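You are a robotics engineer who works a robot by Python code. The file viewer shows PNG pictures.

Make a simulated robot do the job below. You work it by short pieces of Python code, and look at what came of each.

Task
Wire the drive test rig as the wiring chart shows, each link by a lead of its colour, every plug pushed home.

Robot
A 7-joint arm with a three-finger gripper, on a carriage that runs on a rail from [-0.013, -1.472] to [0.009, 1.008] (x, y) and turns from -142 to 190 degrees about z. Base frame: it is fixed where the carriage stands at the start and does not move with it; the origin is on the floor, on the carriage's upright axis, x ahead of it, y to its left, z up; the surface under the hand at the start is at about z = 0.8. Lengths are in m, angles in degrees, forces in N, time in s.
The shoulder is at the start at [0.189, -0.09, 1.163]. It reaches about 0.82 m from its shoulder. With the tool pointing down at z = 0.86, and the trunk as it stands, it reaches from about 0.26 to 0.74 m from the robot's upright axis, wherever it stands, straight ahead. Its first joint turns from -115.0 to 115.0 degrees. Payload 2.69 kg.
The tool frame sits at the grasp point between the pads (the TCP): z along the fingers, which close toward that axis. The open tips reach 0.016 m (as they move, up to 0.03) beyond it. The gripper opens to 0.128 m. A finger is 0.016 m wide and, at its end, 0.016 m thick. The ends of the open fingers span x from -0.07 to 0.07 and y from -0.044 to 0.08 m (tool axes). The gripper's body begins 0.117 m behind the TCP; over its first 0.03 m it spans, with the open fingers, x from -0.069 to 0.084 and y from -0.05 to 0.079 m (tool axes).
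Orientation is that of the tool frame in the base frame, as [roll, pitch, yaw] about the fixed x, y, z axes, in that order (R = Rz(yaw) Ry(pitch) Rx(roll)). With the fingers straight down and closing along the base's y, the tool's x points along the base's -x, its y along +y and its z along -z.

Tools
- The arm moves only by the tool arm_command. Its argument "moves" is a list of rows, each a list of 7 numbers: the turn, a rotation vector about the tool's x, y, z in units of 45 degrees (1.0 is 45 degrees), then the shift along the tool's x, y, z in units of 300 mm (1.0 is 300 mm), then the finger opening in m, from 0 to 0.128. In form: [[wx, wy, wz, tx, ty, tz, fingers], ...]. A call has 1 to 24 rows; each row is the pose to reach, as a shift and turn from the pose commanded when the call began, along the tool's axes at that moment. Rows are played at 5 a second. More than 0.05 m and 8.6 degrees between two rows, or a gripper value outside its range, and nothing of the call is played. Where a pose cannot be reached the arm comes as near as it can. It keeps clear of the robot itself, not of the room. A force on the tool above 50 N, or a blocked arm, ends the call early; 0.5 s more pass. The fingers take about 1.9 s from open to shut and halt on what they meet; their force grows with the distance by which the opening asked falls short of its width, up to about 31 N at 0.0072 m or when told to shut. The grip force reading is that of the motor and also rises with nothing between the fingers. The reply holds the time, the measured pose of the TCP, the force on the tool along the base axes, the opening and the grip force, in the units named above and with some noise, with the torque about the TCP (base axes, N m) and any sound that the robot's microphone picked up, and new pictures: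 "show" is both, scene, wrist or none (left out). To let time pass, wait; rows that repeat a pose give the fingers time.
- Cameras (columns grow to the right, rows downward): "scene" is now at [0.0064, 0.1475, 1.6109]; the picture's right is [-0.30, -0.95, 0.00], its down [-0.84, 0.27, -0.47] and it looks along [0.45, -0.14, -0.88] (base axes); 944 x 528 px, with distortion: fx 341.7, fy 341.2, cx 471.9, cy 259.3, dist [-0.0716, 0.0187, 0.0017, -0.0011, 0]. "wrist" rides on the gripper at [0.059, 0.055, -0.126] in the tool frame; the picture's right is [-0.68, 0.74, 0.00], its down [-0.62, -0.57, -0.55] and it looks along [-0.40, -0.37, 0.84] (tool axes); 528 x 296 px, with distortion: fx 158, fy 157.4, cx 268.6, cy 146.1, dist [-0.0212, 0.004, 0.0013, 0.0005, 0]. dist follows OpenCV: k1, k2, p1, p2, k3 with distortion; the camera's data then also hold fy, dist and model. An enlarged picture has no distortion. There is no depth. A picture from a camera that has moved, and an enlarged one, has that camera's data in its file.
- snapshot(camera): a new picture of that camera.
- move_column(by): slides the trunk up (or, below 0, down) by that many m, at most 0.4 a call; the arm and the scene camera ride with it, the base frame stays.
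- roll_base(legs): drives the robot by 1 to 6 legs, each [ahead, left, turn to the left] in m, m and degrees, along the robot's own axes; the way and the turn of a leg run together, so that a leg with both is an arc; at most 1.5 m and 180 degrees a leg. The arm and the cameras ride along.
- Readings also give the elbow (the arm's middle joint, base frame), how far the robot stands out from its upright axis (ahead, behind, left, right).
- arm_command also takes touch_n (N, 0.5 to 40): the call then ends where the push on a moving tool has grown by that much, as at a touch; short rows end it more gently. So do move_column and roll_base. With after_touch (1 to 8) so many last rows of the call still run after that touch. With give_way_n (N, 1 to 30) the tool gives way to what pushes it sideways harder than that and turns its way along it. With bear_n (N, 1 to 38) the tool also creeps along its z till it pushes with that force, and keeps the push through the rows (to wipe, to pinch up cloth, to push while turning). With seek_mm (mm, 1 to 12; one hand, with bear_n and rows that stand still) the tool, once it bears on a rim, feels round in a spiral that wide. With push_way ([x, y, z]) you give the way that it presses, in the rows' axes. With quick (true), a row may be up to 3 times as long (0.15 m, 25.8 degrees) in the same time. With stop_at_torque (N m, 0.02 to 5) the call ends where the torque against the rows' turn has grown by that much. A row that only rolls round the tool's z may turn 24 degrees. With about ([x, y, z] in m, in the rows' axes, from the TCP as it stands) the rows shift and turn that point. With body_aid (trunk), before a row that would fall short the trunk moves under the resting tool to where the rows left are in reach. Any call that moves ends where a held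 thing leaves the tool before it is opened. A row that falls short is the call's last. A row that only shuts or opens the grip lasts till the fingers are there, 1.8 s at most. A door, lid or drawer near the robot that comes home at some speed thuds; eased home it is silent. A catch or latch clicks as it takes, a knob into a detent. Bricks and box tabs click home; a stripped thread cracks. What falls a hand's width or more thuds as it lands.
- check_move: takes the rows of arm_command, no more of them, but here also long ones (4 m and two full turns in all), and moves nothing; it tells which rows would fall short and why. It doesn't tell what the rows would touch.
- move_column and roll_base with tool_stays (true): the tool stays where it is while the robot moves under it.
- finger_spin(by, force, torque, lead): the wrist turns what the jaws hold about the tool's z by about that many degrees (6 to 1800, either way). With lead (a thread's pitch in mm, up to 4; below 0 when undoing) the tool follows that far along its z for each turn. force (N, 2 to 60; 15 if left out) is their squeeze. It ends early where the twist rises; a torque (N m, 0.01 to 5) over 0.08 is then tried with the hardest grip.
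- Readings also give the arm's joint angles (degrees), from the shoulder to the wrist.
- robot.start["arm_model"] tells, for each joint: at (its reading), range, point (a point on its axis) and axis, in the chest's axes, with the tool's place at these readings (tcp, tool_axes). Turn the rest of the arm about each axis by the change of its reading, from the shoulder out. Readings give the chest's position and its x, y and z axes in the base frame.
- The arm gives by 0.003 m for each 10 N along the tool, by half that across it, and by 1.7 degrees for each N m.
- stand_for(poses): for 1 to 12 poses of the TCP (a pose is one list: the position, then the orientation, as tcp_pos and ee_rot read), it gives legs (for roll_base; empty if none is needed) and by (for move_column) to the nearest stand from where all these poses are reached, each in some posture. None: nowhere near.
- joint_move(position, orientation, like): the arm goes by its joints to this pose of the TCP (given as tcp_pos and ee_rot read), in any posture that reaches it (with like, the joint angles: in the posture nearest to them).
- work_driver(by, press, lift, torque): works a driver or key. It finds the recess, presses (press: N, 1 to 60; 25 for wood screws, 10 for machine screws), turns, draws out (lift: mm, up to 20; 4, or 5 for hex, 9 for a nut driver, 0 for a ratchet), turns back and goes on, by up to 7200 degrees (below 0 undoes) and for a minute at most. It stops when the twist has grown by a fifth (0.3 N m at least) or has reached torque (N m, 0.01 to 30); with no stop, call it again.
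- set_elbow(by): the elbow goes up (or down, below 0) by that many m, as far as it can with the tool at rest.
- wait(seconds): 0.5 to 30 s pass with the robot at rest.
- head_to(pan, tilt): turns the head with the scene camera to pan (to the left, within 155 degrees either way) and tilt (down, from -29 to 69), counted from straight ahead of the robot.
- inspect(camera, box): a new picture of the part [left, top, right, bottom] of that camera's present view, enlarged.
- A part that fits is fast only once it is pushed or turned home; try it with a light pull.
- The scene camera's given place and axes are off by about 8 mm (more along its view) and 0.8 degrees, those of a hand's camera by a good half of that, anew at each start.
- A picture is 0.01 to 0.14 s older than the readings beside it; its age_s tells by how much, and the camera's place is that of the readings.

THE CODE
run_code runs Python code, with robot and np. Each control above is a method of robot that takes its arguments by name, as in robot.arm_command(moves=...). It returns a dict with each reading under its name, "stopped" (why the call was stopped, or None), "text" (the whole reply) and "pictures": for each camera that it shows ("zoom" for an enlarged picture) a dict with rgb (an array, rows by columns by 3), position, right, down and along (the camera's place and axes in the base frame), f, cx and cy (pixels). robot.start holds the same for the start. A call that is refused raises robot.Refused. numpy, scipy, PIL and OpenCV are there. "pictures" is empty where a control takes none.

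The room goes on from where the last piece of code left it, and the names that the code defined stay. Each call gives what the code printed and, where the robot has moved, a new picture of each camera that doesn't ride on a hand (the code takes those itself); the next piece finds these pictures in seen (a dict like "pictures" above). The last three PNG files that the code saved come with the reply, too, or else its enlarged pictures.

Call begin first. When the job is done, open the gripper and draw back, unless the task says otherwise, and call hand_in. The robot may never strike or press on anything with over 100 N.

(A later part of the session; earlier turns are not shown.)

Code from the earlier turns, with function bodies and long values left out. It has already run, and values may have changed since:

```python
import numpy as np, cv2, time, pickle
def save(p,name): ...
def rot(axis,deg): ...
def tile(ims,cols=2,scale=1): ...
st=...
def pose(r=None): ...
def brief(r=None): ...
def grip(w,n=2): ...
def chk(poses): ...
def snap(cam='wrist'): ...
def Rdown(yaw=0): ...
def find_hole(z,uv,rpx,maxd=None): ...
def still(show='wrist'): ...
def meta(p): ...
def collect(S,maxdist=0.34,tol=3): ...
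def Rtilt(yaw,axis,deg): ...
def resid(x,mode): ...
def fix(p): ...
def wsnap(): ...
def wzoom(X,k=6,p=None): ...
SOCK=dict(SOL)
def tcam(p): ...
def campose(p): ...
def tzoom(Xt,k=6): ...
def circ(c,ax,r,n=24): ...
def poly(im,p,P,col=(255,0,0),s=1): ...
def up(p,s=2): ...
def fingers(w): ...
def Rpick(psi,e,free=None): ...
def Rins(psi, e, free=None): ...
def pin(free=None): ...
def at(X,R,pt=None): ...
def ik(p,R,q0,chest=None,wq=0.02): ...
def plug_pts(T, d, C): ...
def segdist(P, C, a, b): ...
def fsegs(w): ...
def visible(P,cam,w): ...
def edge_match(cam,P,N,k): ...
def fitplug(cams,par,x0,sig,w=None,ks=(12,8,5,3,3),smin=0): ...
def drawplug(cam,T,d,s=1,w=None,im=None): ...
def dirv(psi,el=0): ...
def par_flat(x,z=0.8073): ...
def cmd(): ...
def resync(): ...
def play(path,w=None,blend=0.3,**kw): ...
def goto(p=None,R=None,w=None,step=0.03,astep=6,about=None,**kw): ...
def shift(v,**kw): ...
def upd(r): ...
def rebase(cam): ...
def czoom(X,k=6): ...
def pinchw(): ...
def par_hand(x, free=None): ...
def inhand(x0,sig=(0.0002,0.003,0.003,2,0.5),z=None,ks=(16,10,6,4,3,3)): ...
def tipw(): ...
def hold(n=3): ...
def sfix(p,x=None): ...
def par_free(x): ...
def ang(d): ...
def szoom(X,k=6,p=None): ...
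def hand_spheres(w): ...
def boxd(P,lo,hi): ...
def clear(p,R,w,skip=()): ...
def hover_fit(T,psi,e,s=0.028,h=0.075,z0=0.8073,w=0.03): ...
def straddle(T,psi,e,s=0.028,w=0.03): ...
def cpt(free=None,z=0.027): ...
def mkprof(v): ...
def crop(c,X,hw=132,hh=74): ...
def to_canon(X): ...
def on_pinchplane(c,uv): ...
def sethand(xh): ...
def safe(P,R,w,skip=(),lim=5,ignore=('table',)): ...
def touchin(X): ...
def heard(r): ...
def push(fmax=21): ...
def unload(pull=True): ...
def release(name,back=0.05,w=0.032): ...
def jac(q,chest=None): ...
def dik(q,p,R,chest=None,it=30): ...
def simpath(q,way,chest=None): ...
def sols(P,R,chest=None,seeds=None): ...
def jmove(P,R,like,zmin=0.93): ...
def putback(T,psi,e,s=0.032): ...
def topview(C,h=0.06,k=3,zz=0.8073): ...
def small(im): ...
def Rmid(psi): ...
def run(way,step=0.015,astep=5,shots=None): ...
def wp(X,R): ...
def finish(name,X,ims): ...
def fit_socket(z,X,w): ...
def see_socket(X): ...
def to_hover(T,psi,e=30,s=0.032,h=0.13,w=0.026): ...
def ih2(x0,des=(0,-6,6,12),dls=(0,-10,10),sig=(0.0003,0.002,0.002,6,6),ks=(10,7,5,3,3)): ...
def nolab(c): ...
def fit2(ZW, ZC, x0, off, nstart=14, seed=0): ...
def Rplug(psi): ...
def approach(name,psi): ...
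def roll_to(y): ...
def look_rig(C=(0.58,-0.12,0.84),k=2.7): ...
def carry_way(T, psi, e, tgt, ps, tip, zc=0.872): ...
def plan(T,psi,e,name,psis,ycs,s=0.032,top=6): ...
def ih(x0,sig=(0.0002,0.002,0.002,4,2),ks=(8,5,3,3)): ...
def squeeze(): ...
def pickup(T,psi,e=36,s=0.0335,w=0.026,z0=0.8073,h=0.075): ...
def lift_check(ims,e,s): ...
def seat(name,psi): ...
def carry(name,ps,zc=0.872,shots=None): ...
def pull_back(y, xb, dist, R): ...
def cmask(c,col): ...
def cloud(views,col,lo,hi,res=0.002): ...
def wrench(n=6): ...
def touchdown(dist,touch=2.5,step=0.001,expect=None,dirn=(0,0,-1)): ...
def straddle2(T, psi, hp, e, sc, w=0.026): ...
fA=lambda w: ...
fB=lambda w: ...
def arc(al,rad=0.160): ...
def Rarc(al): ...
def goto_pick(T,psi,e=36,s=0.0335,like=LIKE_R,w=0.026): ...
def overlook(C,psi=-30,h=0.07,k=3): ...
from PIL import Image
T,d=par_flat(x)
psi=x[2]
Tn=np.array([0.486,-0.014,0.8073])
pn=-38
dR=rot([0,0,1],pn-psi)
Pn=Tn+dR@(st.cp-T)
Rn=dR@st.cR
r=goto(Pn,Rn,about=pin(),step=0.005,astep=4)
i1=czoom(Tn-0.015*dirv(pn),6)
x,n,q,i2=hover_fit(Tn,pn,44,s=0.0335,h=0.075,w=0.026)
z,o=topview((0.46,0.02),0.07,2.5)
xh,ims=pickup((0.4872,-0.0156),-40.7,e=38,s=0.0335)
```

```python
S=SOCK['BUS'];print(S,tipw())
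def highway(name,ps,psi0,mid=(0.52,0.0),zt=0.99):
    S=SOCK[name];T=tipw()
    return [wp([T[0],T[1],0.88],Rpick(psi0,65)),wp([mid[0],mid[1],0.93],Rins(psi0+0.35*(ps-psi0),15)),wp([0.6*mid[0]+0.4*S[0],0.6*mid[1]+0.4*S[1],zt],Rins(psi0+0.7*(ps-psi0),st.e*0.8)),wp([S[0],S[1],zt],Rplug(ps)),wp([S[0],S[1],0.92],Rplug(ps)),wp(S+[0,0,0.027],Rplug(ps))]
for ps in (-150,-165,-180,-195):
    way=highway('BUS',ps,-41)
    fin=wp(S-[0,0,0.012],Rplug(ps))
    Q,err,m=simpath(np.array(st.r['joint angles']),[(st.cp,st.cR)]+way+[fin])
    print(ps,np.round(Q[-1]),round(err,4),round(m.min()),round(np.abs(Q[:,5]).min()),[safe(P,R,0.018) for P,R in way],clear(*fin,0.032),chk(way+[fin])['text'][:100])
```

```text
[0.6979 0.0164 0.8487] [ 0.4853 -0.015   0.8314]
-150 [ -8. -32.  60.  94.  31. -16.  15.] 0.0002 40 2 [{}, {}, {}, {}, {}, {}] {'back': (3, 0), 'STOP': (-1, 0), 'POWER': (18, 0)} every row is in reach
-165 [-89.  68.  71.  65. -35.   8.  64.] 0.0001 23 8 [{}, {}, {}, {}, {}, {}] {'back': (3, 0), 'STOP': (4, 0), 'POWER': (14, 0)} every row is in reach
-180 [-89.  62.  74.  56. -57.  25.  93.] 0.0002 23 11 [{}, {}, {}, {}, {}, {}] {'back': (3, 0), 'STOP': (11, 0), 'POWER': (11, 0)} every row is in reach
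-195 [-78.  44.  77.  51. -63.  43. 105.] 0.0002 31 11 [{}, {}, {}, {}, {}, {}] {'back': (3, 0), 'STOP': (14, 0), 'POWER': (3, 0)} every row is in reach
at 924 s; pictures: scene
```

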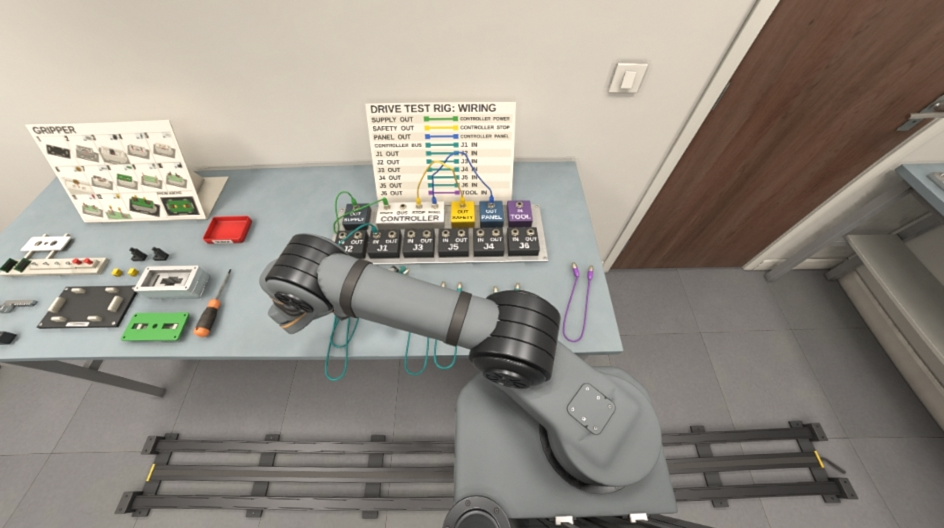

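```python
way=highway('BUS',-180,-41);shots=[]
ok=run(way[:4],shots=shots);brief();print(ok)
zz=look_rig((0.62,0.05,0.9),2.7)
save(tile([s_['rgb'] for s_ in shots],2,1.4),'a.png');Image.fromarray(zz['rgb']).save('b.png')
```

```text
t 935.6 p [0.6742, 0.0169, 1.0344] rpy [158.6, 33.3, 143.6] F [-0.17, -0.26, -0.19] T [-0.02, -0.01, -0.01] w 0.018 31.2 q [-80.2, 51.4, 51.0, 68.4, -45.5, 35.5, 75.5]
True
at 937 s; pictures: scene, a.png, b.png
```

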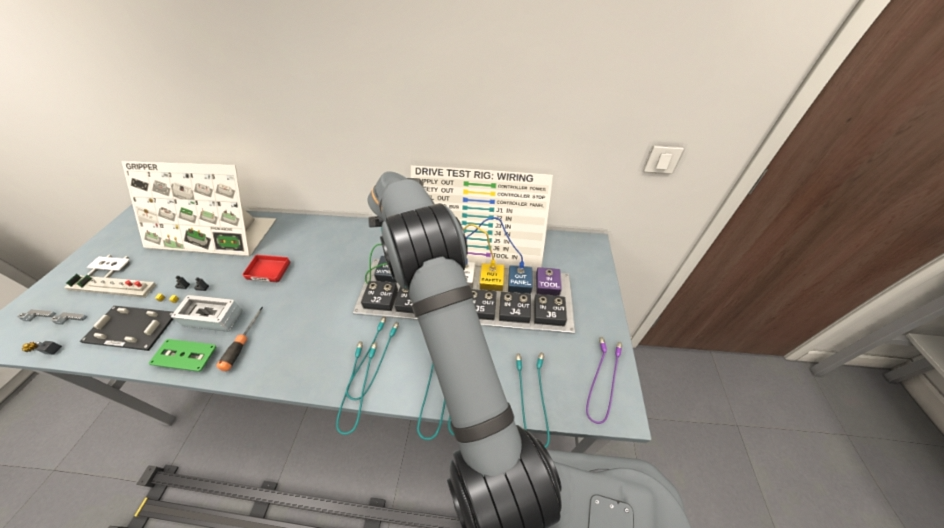

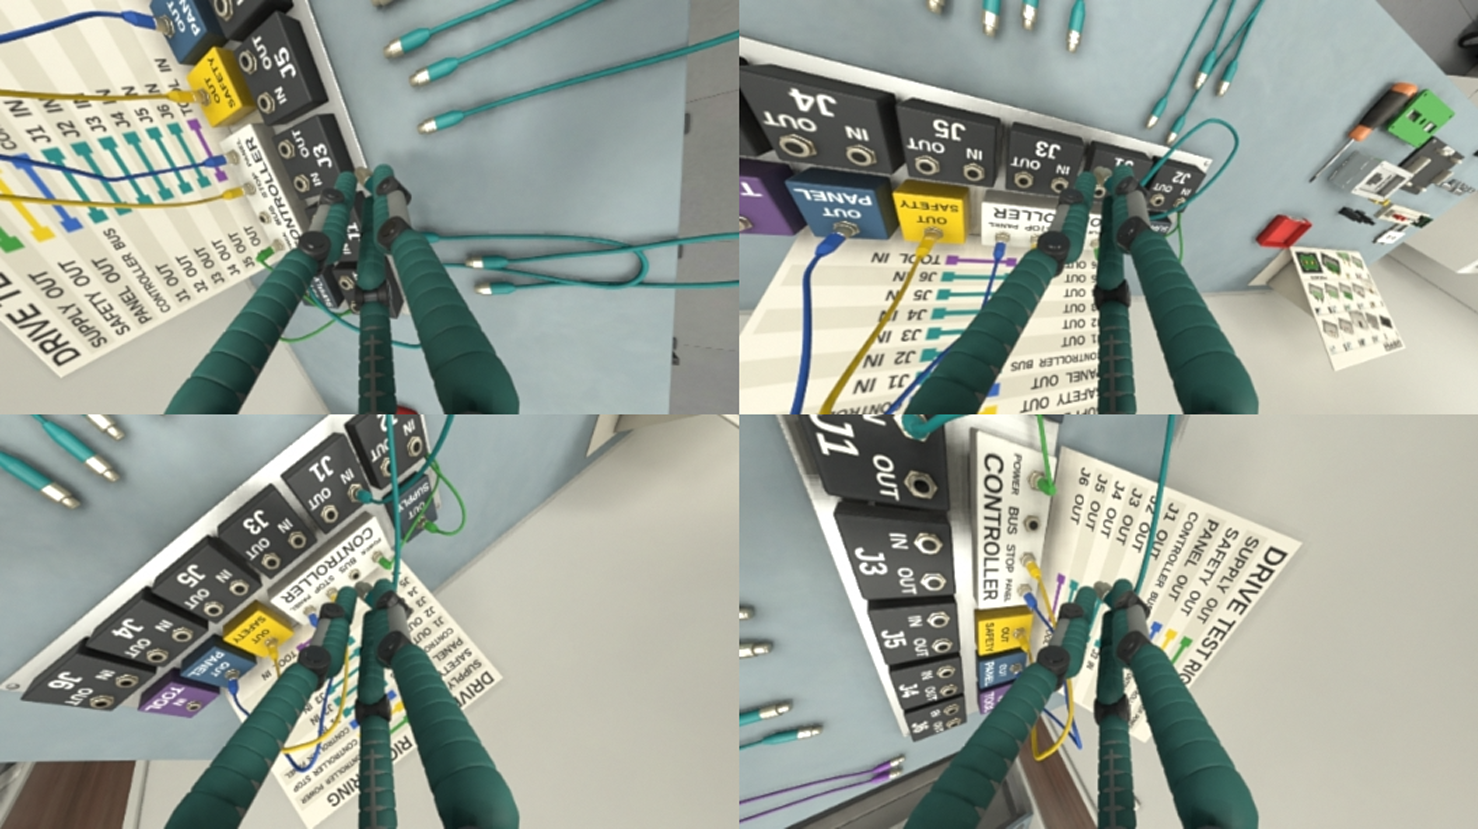

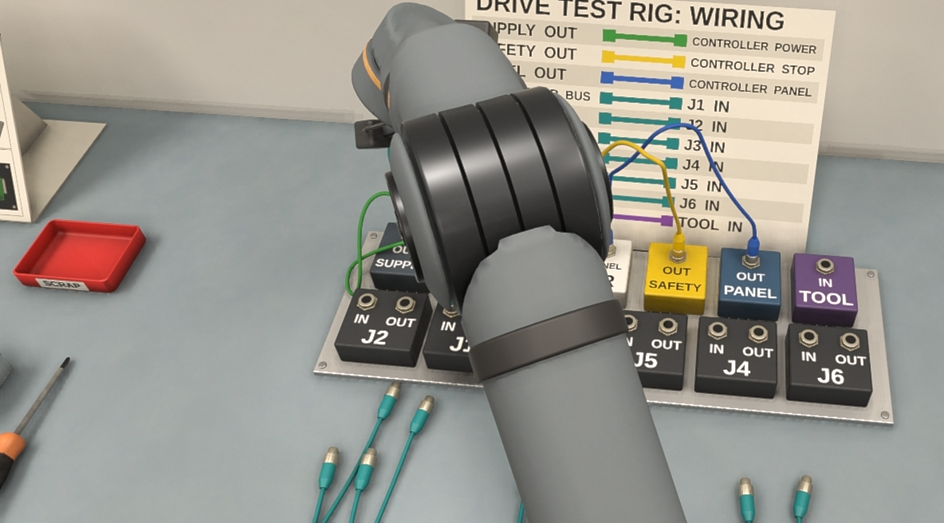

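```python
shots=[]
ok=run(way[4:],shots=shots);brief()
ims=[s_['rgb'] for s_ in shots]
if ok:
    ok,i2=seat('BUS',-180);ims+=[i if isinstance(i,np.ndarray) else i['rgb'] for i in i2];print(ok);brief()
ims.append(snap()['rgb'])
save(tile(ims,2,1.3),'a.png')
```

```text
t 940.2 p [0.6738, 0.0169, 0.9209] rpy [159.3, 32.8, 143.8] F [0.38, -0.16, -0.25] T [0.0, 0.03, -0.03] w 0.018 30.8 q [-86.5, 58.9, 67.6, 61.7, -54.5, 26.4, 90.0]
inhand [-0.     -0.0036  0.033  39.4232 -0.9397] 46 0.96 tip [-0.0006  0.0095  0.0498] contact s 0.0285 margin 0.0061 | 2nd [39.5404 -1.1902] 0.96
hole [0.6993 0.016  0.848 ] rim (np.int64(69), array([0.6993, 0.0161, 0.848 ]), np.int64(79))
STOPPED: stopped in row 10: the force on the tool changed by as much as was ask
touch tip [0.6989 0.0165 0.8463] [0.7, 0.4, 0.9]
SOUND heard: snap
push True -1.6/2.2 -2.0/4.8 -2.0/6.6 -2.0/6.3 -3.1/7.4 -3.5/8.5 -4.7/9.5 -5.1/11.6 -4.2/11.6 -7.2/9.5 -7.2/10.6 -7.3/12.2 [ 0.2   0.03 12.18]
unload -7.2/10.6 -7.2/6.2 -7.2/2.9 -7.3/2.3 -7.3/0.9 -7.3/-0.5 -7.2/-1.9 -7.3/-3.4
True
t 962.5 p [0.6423, 0.0143, 0.9247] rpy [158.8, 33.6, 144.2] F [-0.9, 0.6, -0.5] T [-0.03, -0.01, 0.0] w 0.0315 0.0 q [-98.0, 70.5, 66.2, 64.4, -58.6, 24.6, 94.4]
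at 962 s; pictures: scene, a.png
```

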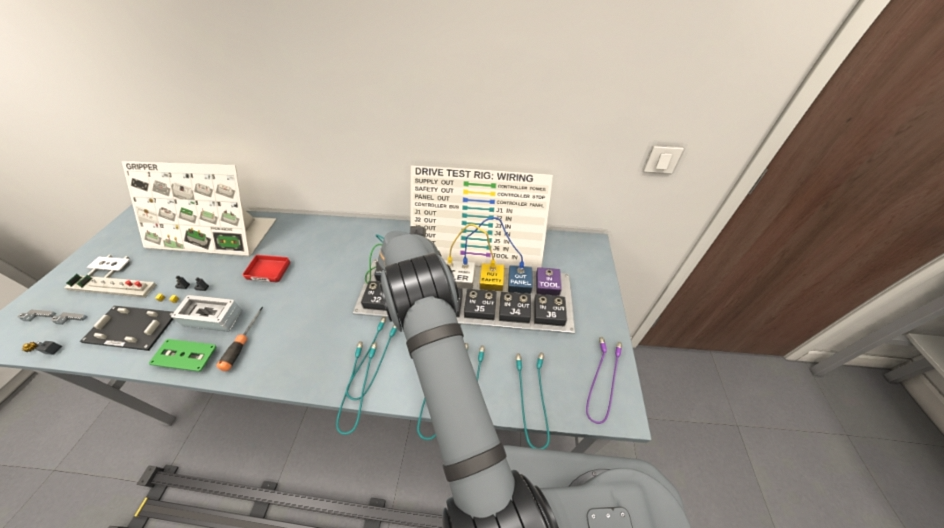

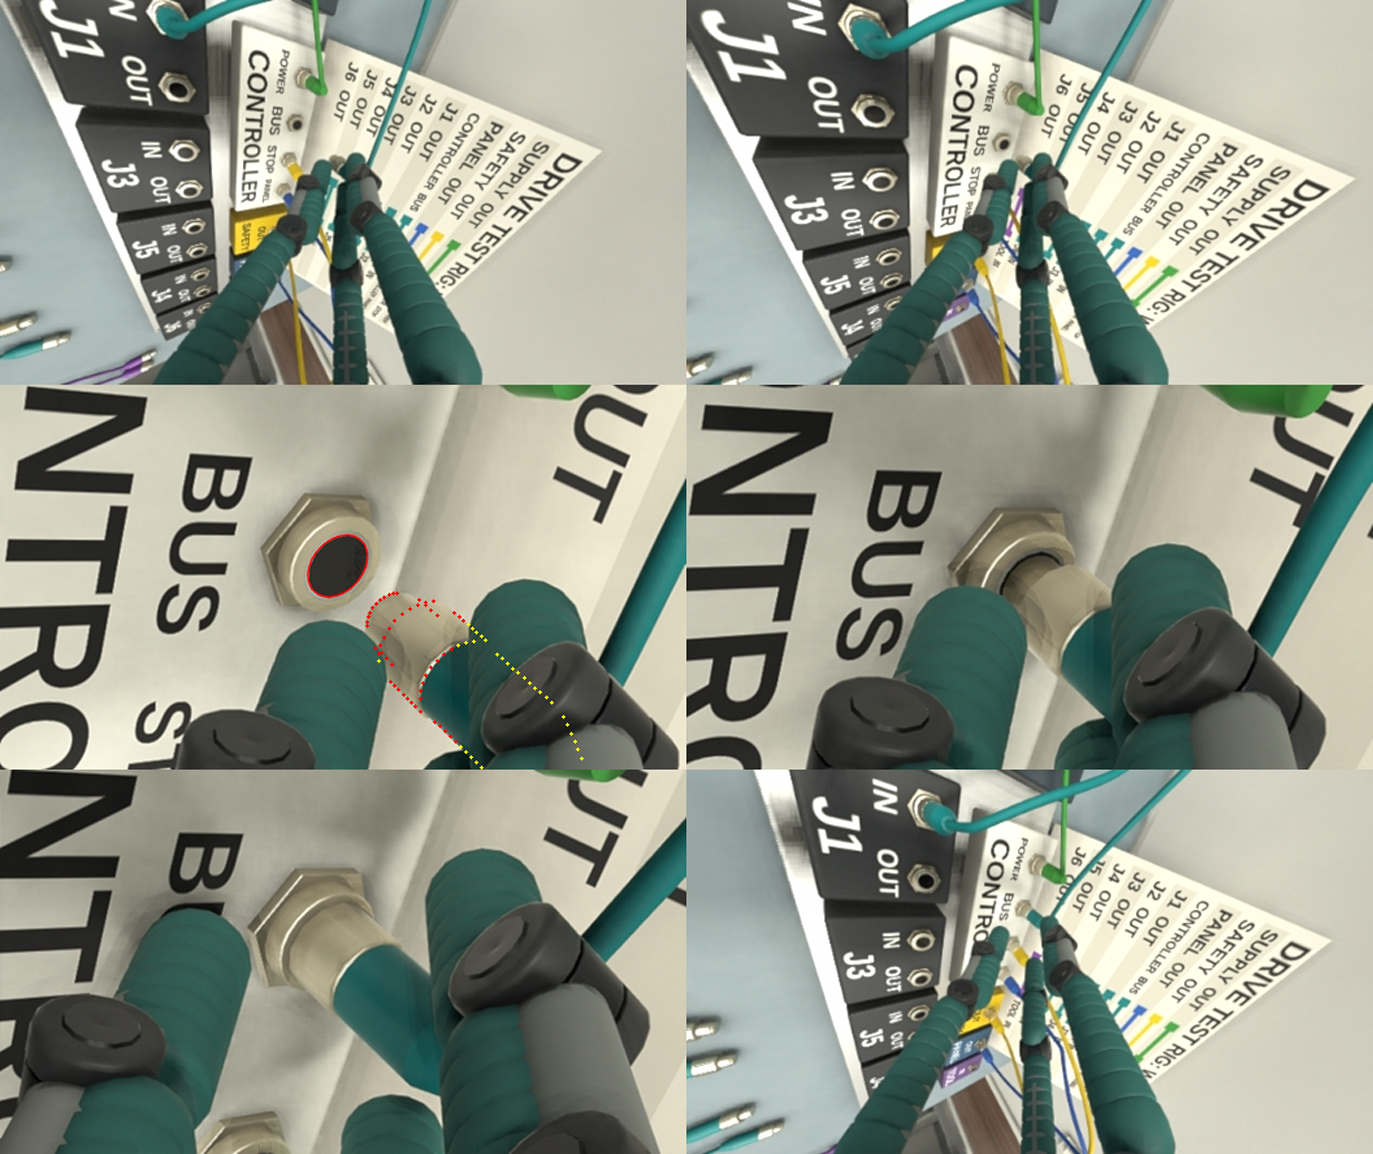

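```python
shift([-0.06,-0.02,0.07],step=0.02)
shift([-0.08,-0.10,0.06],step=0.025);brief()
upd(robot.wait(seconds=2))
w1=snap()
print(chk([(np.array([0.47,-0.10,1.06]),Rins(-100,0))])['text'][:200])
goto(np.array([0.47,-0.10,1.06]),Rins(-100,0),w=0.026,astep=7);brief()
w2=snap()
zz=look_rig((0.55,0.08,0.84),3.2)
save(tile([w1['rgb'],w2['rgb']],2,1.6),'a.png');Image.fromarray(zz['rgb']).save('b.png')
```

```text
t 965.5 p [0.5013, -0.1034, 1.0543] rpy [158.6, 33.4, 143.9] F [-0.4, 0.7, -0.4] T [0.05, -0.01, 0.01] w 0.0315 0.1 q [-112.6, 93.7, 28.2, 112.6, -85.1, 13.5, 121.6]
every row is in reach
t 970.6 p [0.4698, -0.0998, 1.0611] rpy [180.0, -0.3, -130.1] F [0.0, -0.3, 0.6] T [0.0, 0.06, -0.01] w 0.0257 0.1 q [-16.7, -23.1, 19.8, 107.4, -16.9, 62.2, -27.8]
at 972 s; pictures: scene, a.png, b.png
```

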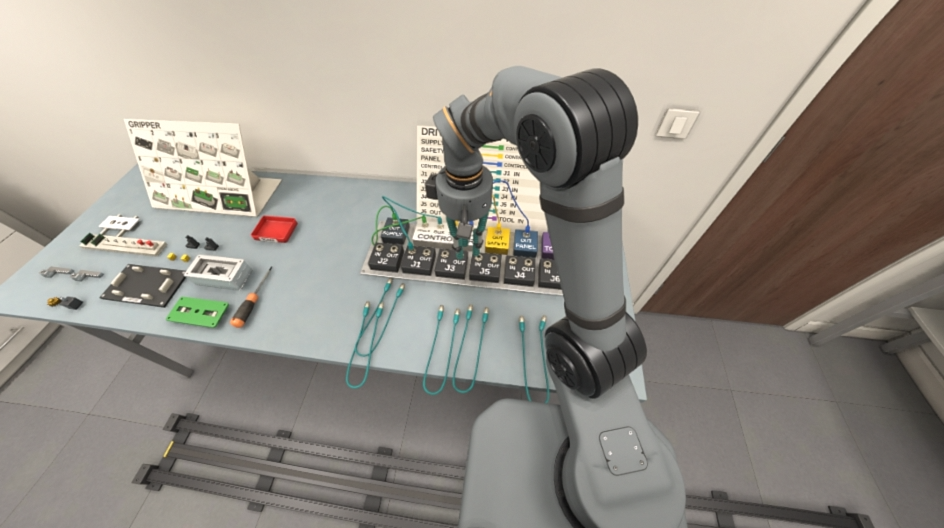

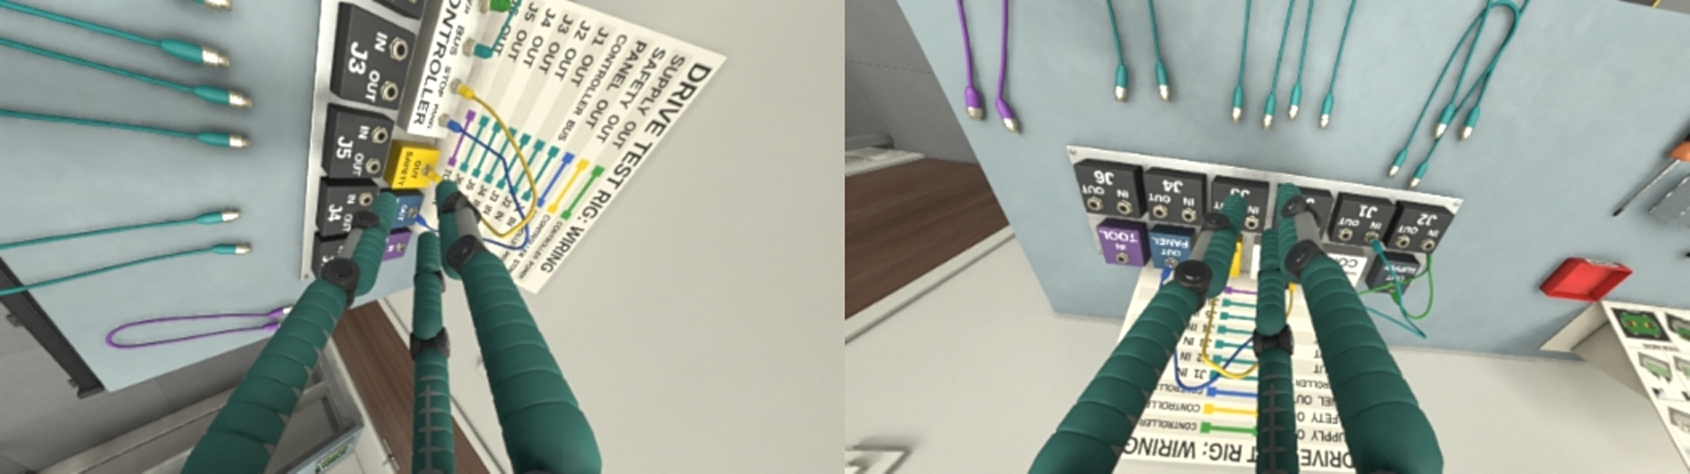

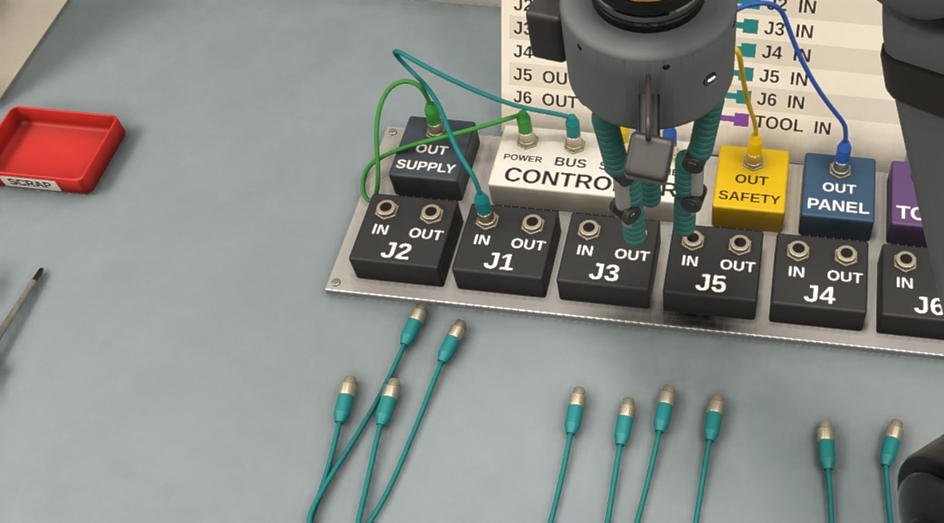

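```python
roll_to(-0.17)
z,im=overlook((0.36,0.16),psi=-30,h=0.14,k=1.6);brief()
z1=czoom([0.31,0.165,0.805],5);z2=czoom([0.40,0.16,0.805],5)
Image.fromarray(im).resize((im.shape[1]*2,im.shape[0]*2),Image.LANCZOS).save('a.png')
save(tile([z1['rgb'],z2['rgb']],2,1.6),'b.png')
```

```text
[-0.0011, -0.1696, -1.1]
t 978.0 p [0.3663, 0.1883, 0.9608] rpy [-180.0, -0.3, -60.3] F [0.18, 0.13, -0.22] T [0.0, 0.01, -0.01] w 0.0257 0.1 q [-22.5, -40.6, 32.7, 114.3, -10.2, 38.4, -67.5]
at 978 s; pictures: scene, a.png, b.png
```

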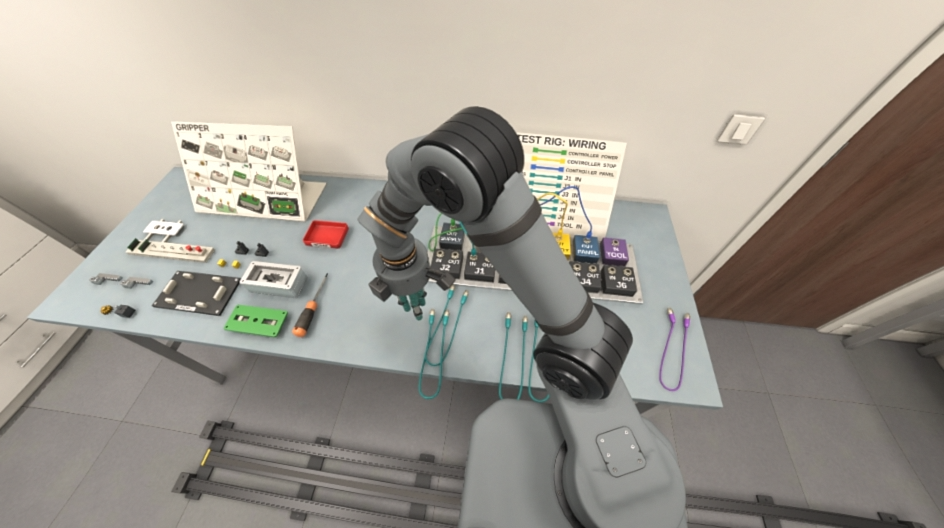

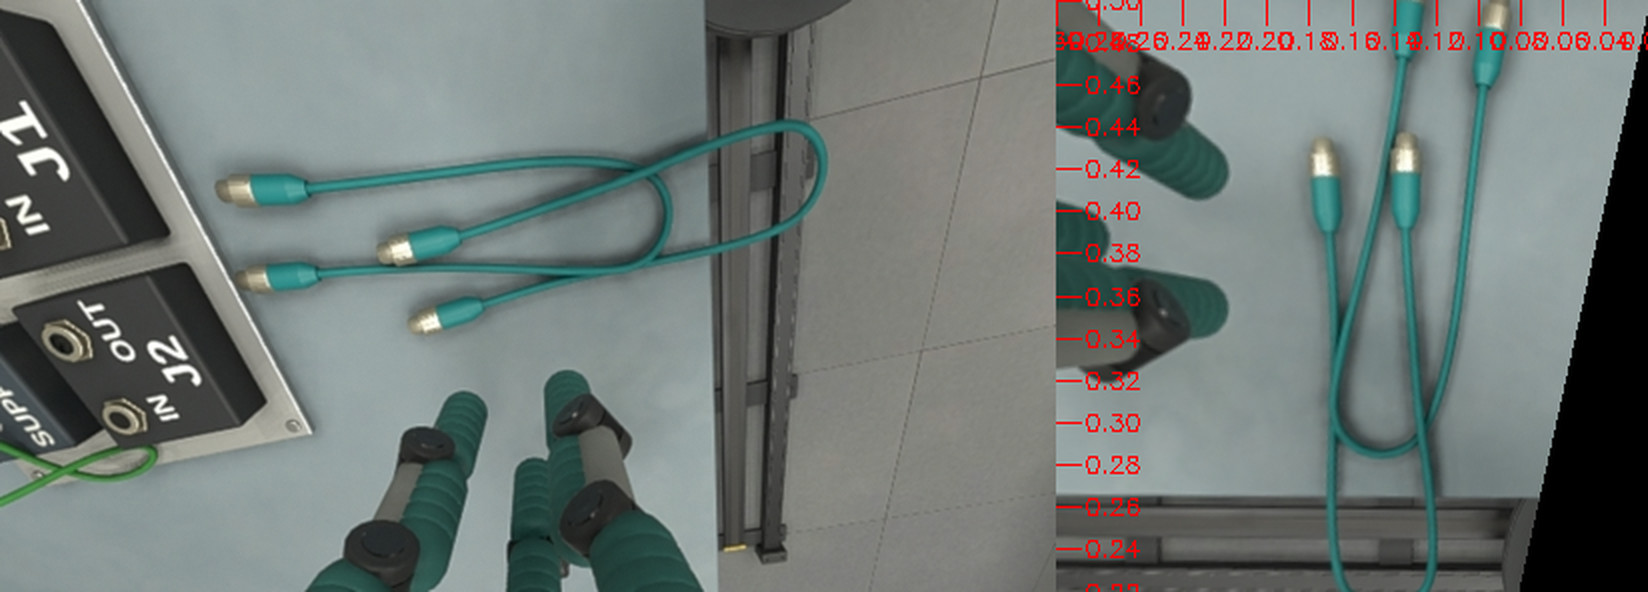

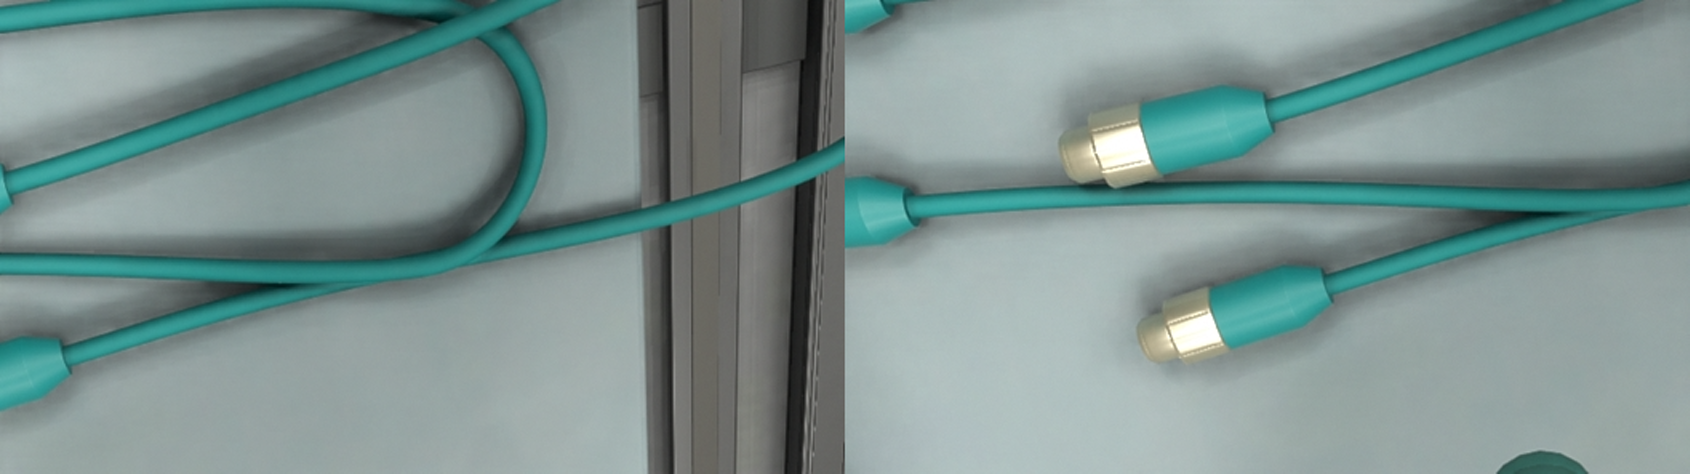

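```python
z=czoom([0.485,0.11,0.8073],4)
xa,n,q=fitplug([z],par_flat,[0.507,0.130,-6],[.006,.006,10],0.026);print(xa,n,q)
xb,n,q=fitplug([z],par_flat,[0.502,0.09,-8],[.006,.006,10],0.026);print(xb,n,q)
im=drawplug(z,*par_flat(xa),w=0.026);drawplug(z,*par_flat(xb),1,0.026,im)
shift([0.03,-0.03,0.08]);roll_to(-0.20)
res=plan(xa[:2],xa[2],36,'J2I',[-78,-100],[-0.20],s=0.0335,top=4)
T=par_flat(xa)[0];R=Rpick(xa[2],36);P=at(T-0.0335*dirv(xa[2]),R)
Q,err,m=simpath(np.array(st.r['joint angles']),[(st.cp,st.cR),(P+[0,0,0.19],R),(P,R)]);print(np.round(Q[-1]),err,m.min(),np.abs(Q[:,5]).min())
save(im,'a.png')
```

```text
[ 0.5102  0.1315 -8.2634] 67 0.7611940298507462
[  0.5031   0.0903 -11.1541] 91 0.9340659340659341
[0.0039, -0.1936, -1.3]
(36, -0.2, -78, array([ 12., -99.,  69.,  87., -89.,  70., -18.]), array([ 10., -39.,  73.,  60.,  34.,  56., -93.]))
(36, -0.2, -100, array([ 12., -99.,  69.,  87., -89.,  70., -18.]), array([ 29., -66.,  69.,  70.,  55.,  31., -76.]))
(31, -0.2, -78, array([ -24.,  -60.,   62.,  116., -104.,   63.,   10.]), array([ -17.,   -4.,   68.,   73.,   38.,   55., -106.]))
(31, -0.2, -100, array([ -24.,  -60.,   62.,  116., -104.,   63.,   10.]), array([ -13.,  -14.,   59.,   98.,   81.,   33., -117.]))
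[ -26.  -58.   76.  107. -109.   63.   17.] 5.3610521691483344e-05 21.04820417802226 49.157780936302366
at 980 s; pictures: scene, a.png
```

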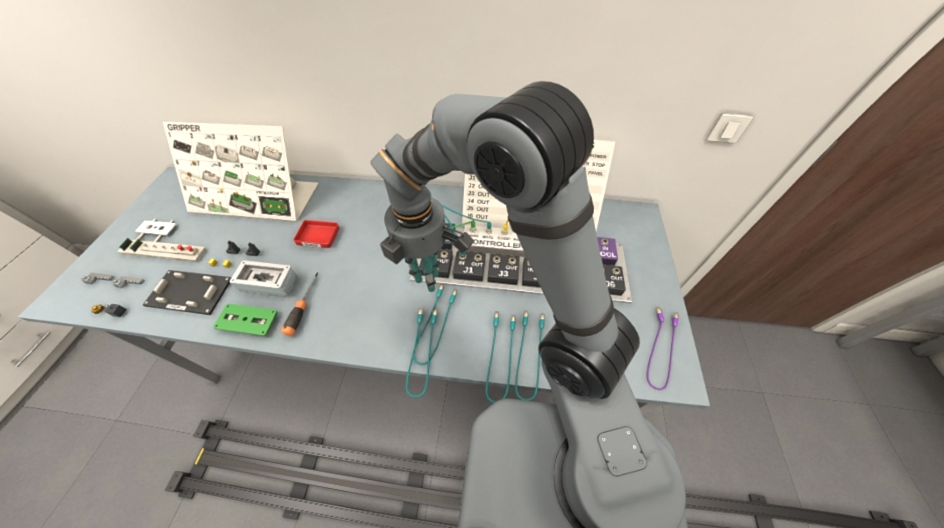

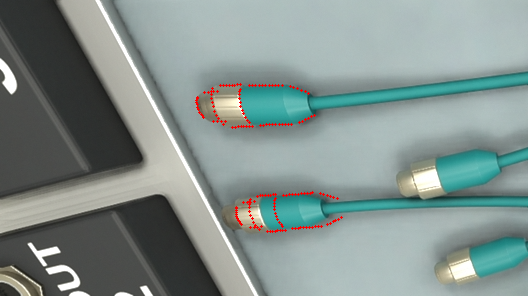

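```python
xa,n,q=fitplug([z],par_flat,[0.518,0.130,-8],[.003,.003,6],0.026);print(xa,n,q)
ok=to_hover(xa[:2],xa[2],e=36,s=0.0335,h=0.17)
xh,ims=pickup(xa[:2],xa[2])
brief();save(tile(ims,2,1.4),'a.png')
```

```text
[ 0.5168  0.1309 -7.5654] 91 0.945054945054945
t 982.6 p [0.471, 0.1393, 0.9971] rpy [-145.1, -44.4, -52.4] F [0.3, 0.4, 0.1] T [-0.01, 0.0, -0.02] w 0.0257 0.0 q [-24.1, -59.2, 43.2, 123.5, -98.6, 64.6, -3.4]
fit [ 0.5175  0.1301 -7.6312] 89 0.8876404494382022
STOPPED: stopped in row 19: the force on the tool changed by as much as was ask
pinch rel [0.0001 0.0012 0.0047] [-0.3, -0.2, 0.2]
STOPPED: stopped in row 6: the force on the tool changed by as much as was aske
w 0.018 31.2 touch z 0.8108 [0.38, 0.56, 5.35] [-0.09, 0.0, 3.11]
inhand [-0.     -0.0036  0.0325 37.6925 -0.5098] 46 0.89 tip [-0.0003  0.0084  0.0499] contact s 0.0278 margin 0.0063 | 2nd [37.5042 -0.4386] 0.89
t 997.4 p [0.4726, 0.1371, 0.8538] rpy [-145.4, -44.5, -52.1] F [-0.08, 0.12, -0.22] T [0.02, -0.01, 0.01] w 0.018 31.3 q [-21.1, -62.5, 71.7, 109.2, -107.9, 63.4, 14.0]
at 997 s; pictures: scene, a.png
```

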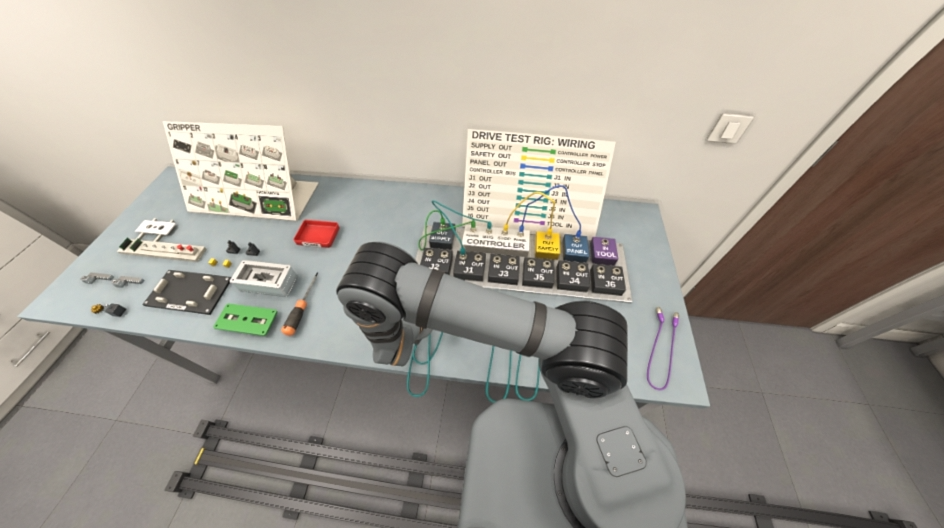

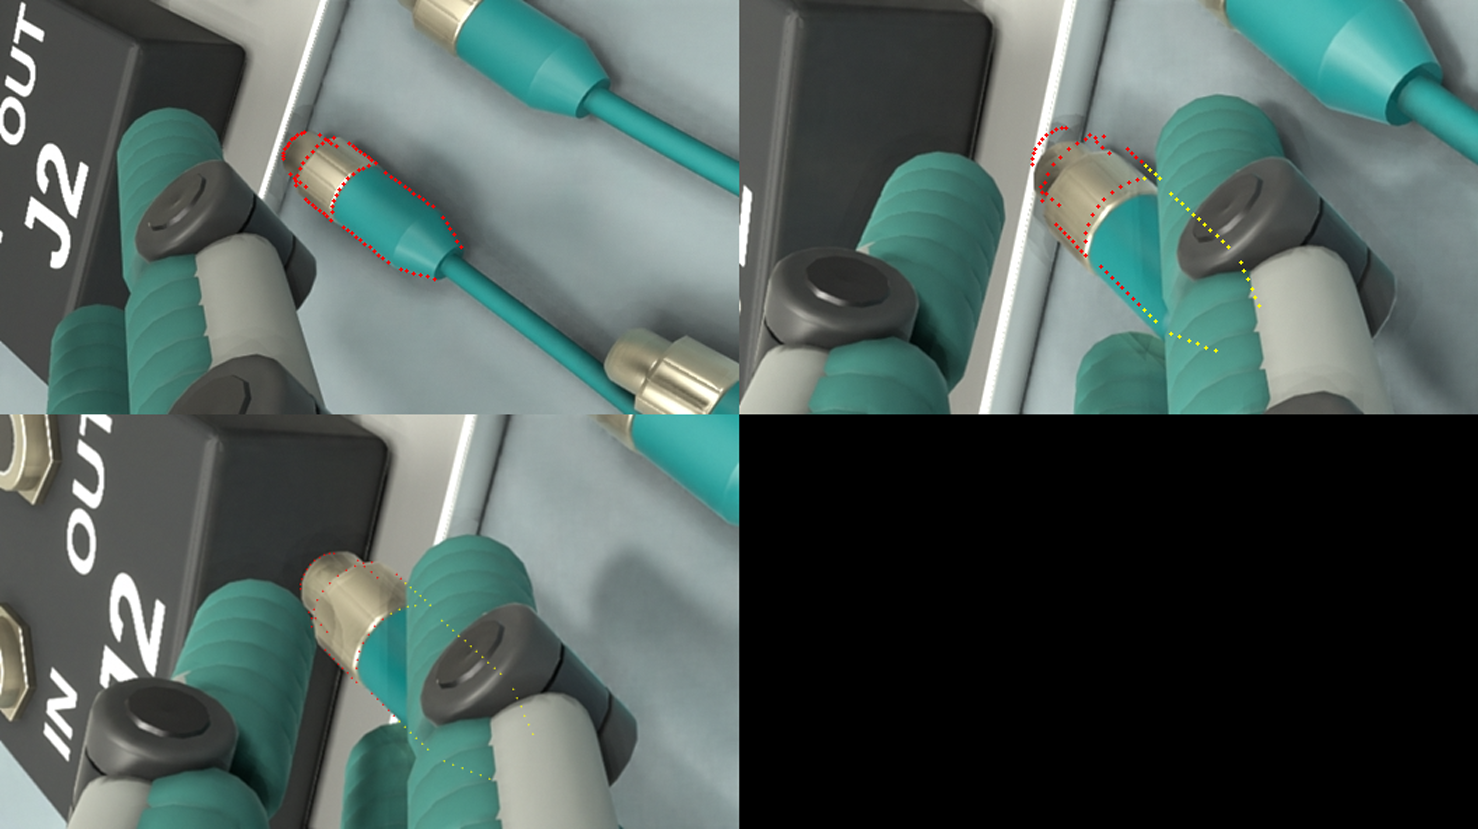

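```python
def firstway(name,ps,psi0,xm=0.51,zc=0.87):
    S=SOCK[name];T=tipw()
    return [wp([min(T[0],xm),T[1],0.865],Rpick(psi0-3,65)),wp([min(T[0],xm),0.5*(T[1]+S[1]),zc],Rins(psi0+0.55*(ps-psi0),15)),wp([xm+0.01,S[1],zc+0.005],Rplug(ps)),wp(S+[0,0,0.027],Rplug(ps))]
def vet(way,name,ps,w=0.018):
    fin=wp(SOCK[name]-[0,0,0.012],Rplug(ps))
    Q,err,m=simpath(np.array(st.r['joint angles']),[(st.cp,st.cR)]+way+[fin])
    bad=[safe(P,R,w) for P,R in way];cf=clear(*fin,0.032);c=chk(way+[fin])['text']
    print(ps,np.round(Q[-1]),round(err,4),round(m.min()),round(np.abs(Q[:,5]).min()),bad,cf,c[:100])
    return not any(bad) and 'every row' in c and all(v[0]>=2 for k,v in cf.items() if k not in('front','back')) and all(v[0]>=-1 for k,v in cf.items())
def IM(l): return [i if isinstance(i,np.ndarray) else i['rgb'] for i in l]
way=firstway('J2I',-78,-8);shots=[]
if vet(way,'J2I',-78):
    ok=run(way,shots=shots);brief()
save(tile(IM(shots),2,1.4),'a.png')
```

```text
-78 [ -15.   -6.   69.   74.   41.   55. -110.] 0.0002 30 25 [{}, {}, {}, {}] {'front': (2, 0), 'J1I': (13, 0)} every row is in reach
t 1007.4 p [0.6009, 0.1566, 0.9204] rpy [159.4, 32.6, -113.7] F [-0.38, 0.09, -0.26] T [-0.02, -0.01, 0.0] w 0.018 30.7 q [-13.0, -8.5, 62.5, 77.0, 39.1, 56.5, -107.3]
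at 1007 s; pictures: scene, a.png
```

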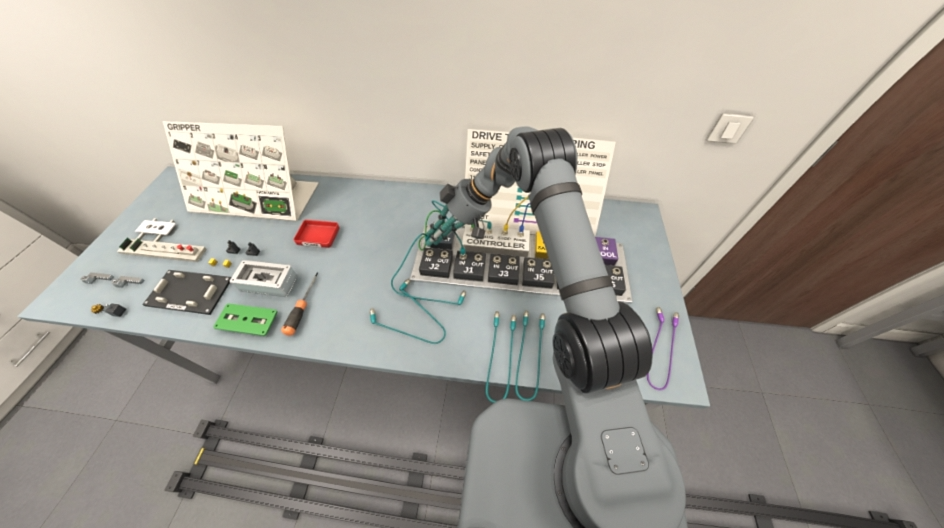

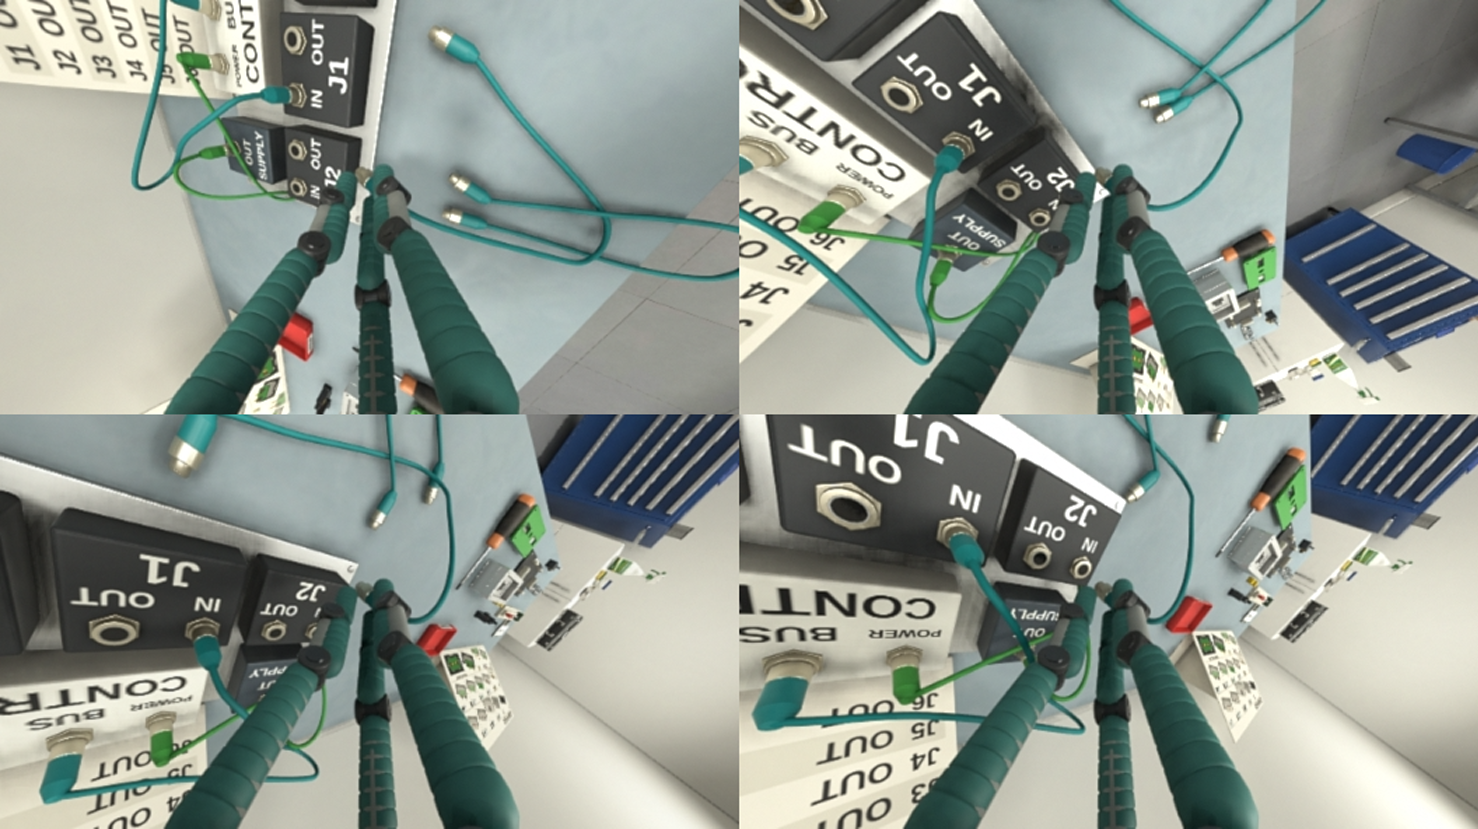

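```python
ok,ims=seat('J2I',-78);print(ok);brief()
if ok:
    shift([-0.04,-0.03,0.04]);shift([-0.06,-0.03,0.03]);upd(robot.wait(seconds=2))
ims.append(snap());save(tile(IM(ims),2,1.3),'a.png')
zz=look_rig((0.47,0.18,0.82),3.5);Image.fromarray(zz['rgb']).save('b.png')
```

```text
inhand [-0.     -0.0036  0.0321 38.4839 -0.6479] 44 0.95 tip [-0.0004  0.0085  0.0494] contact s 0.0275 margin 0.0056 | 2nd [38.641  -0.7671] 0.95
hole [0.5954 0.18   0.848 ] rim (np.int64(80), array([0.5953, 0.1798, 0.848 ]), np.int64(80))
STOPPED: stopped in row 9: the force on the tool changed by as much as was aske
touch tip [0.5962 0.1798 0.8466] [0.7, 0.4, -0.2]
SOUND heard: snap
push True -1.3/1.8 -1.8/3.8 -1.9/5.7 -1.9/6.7 -3.1/8.3 -3.6/9.6 -4.6/10.9 -4.8/12.4 -7.6/9.1 -9.2/10.1 -9.2/11.8 [-0.59 -0.37 11.76]
unload -9.3/8.1 -9.3/4.7 -9.3/2.8 -9.2/1.3 -9.2/-1.9 -8.4/-5.0
True
t 1027.0 p [0.607, 0.1262, 0.9232] rpy [159.2, 32.7, -113.8] F [0.5, -0.7, -0.3] T [0.01, 0.02, 0.0] w 0.0317 0.2 q [-10.0, -8.2, 61.6, 78.4, 37.8, 58.4, -110.2]
at 1032 s; pictures: scene, a.png, b.png
```

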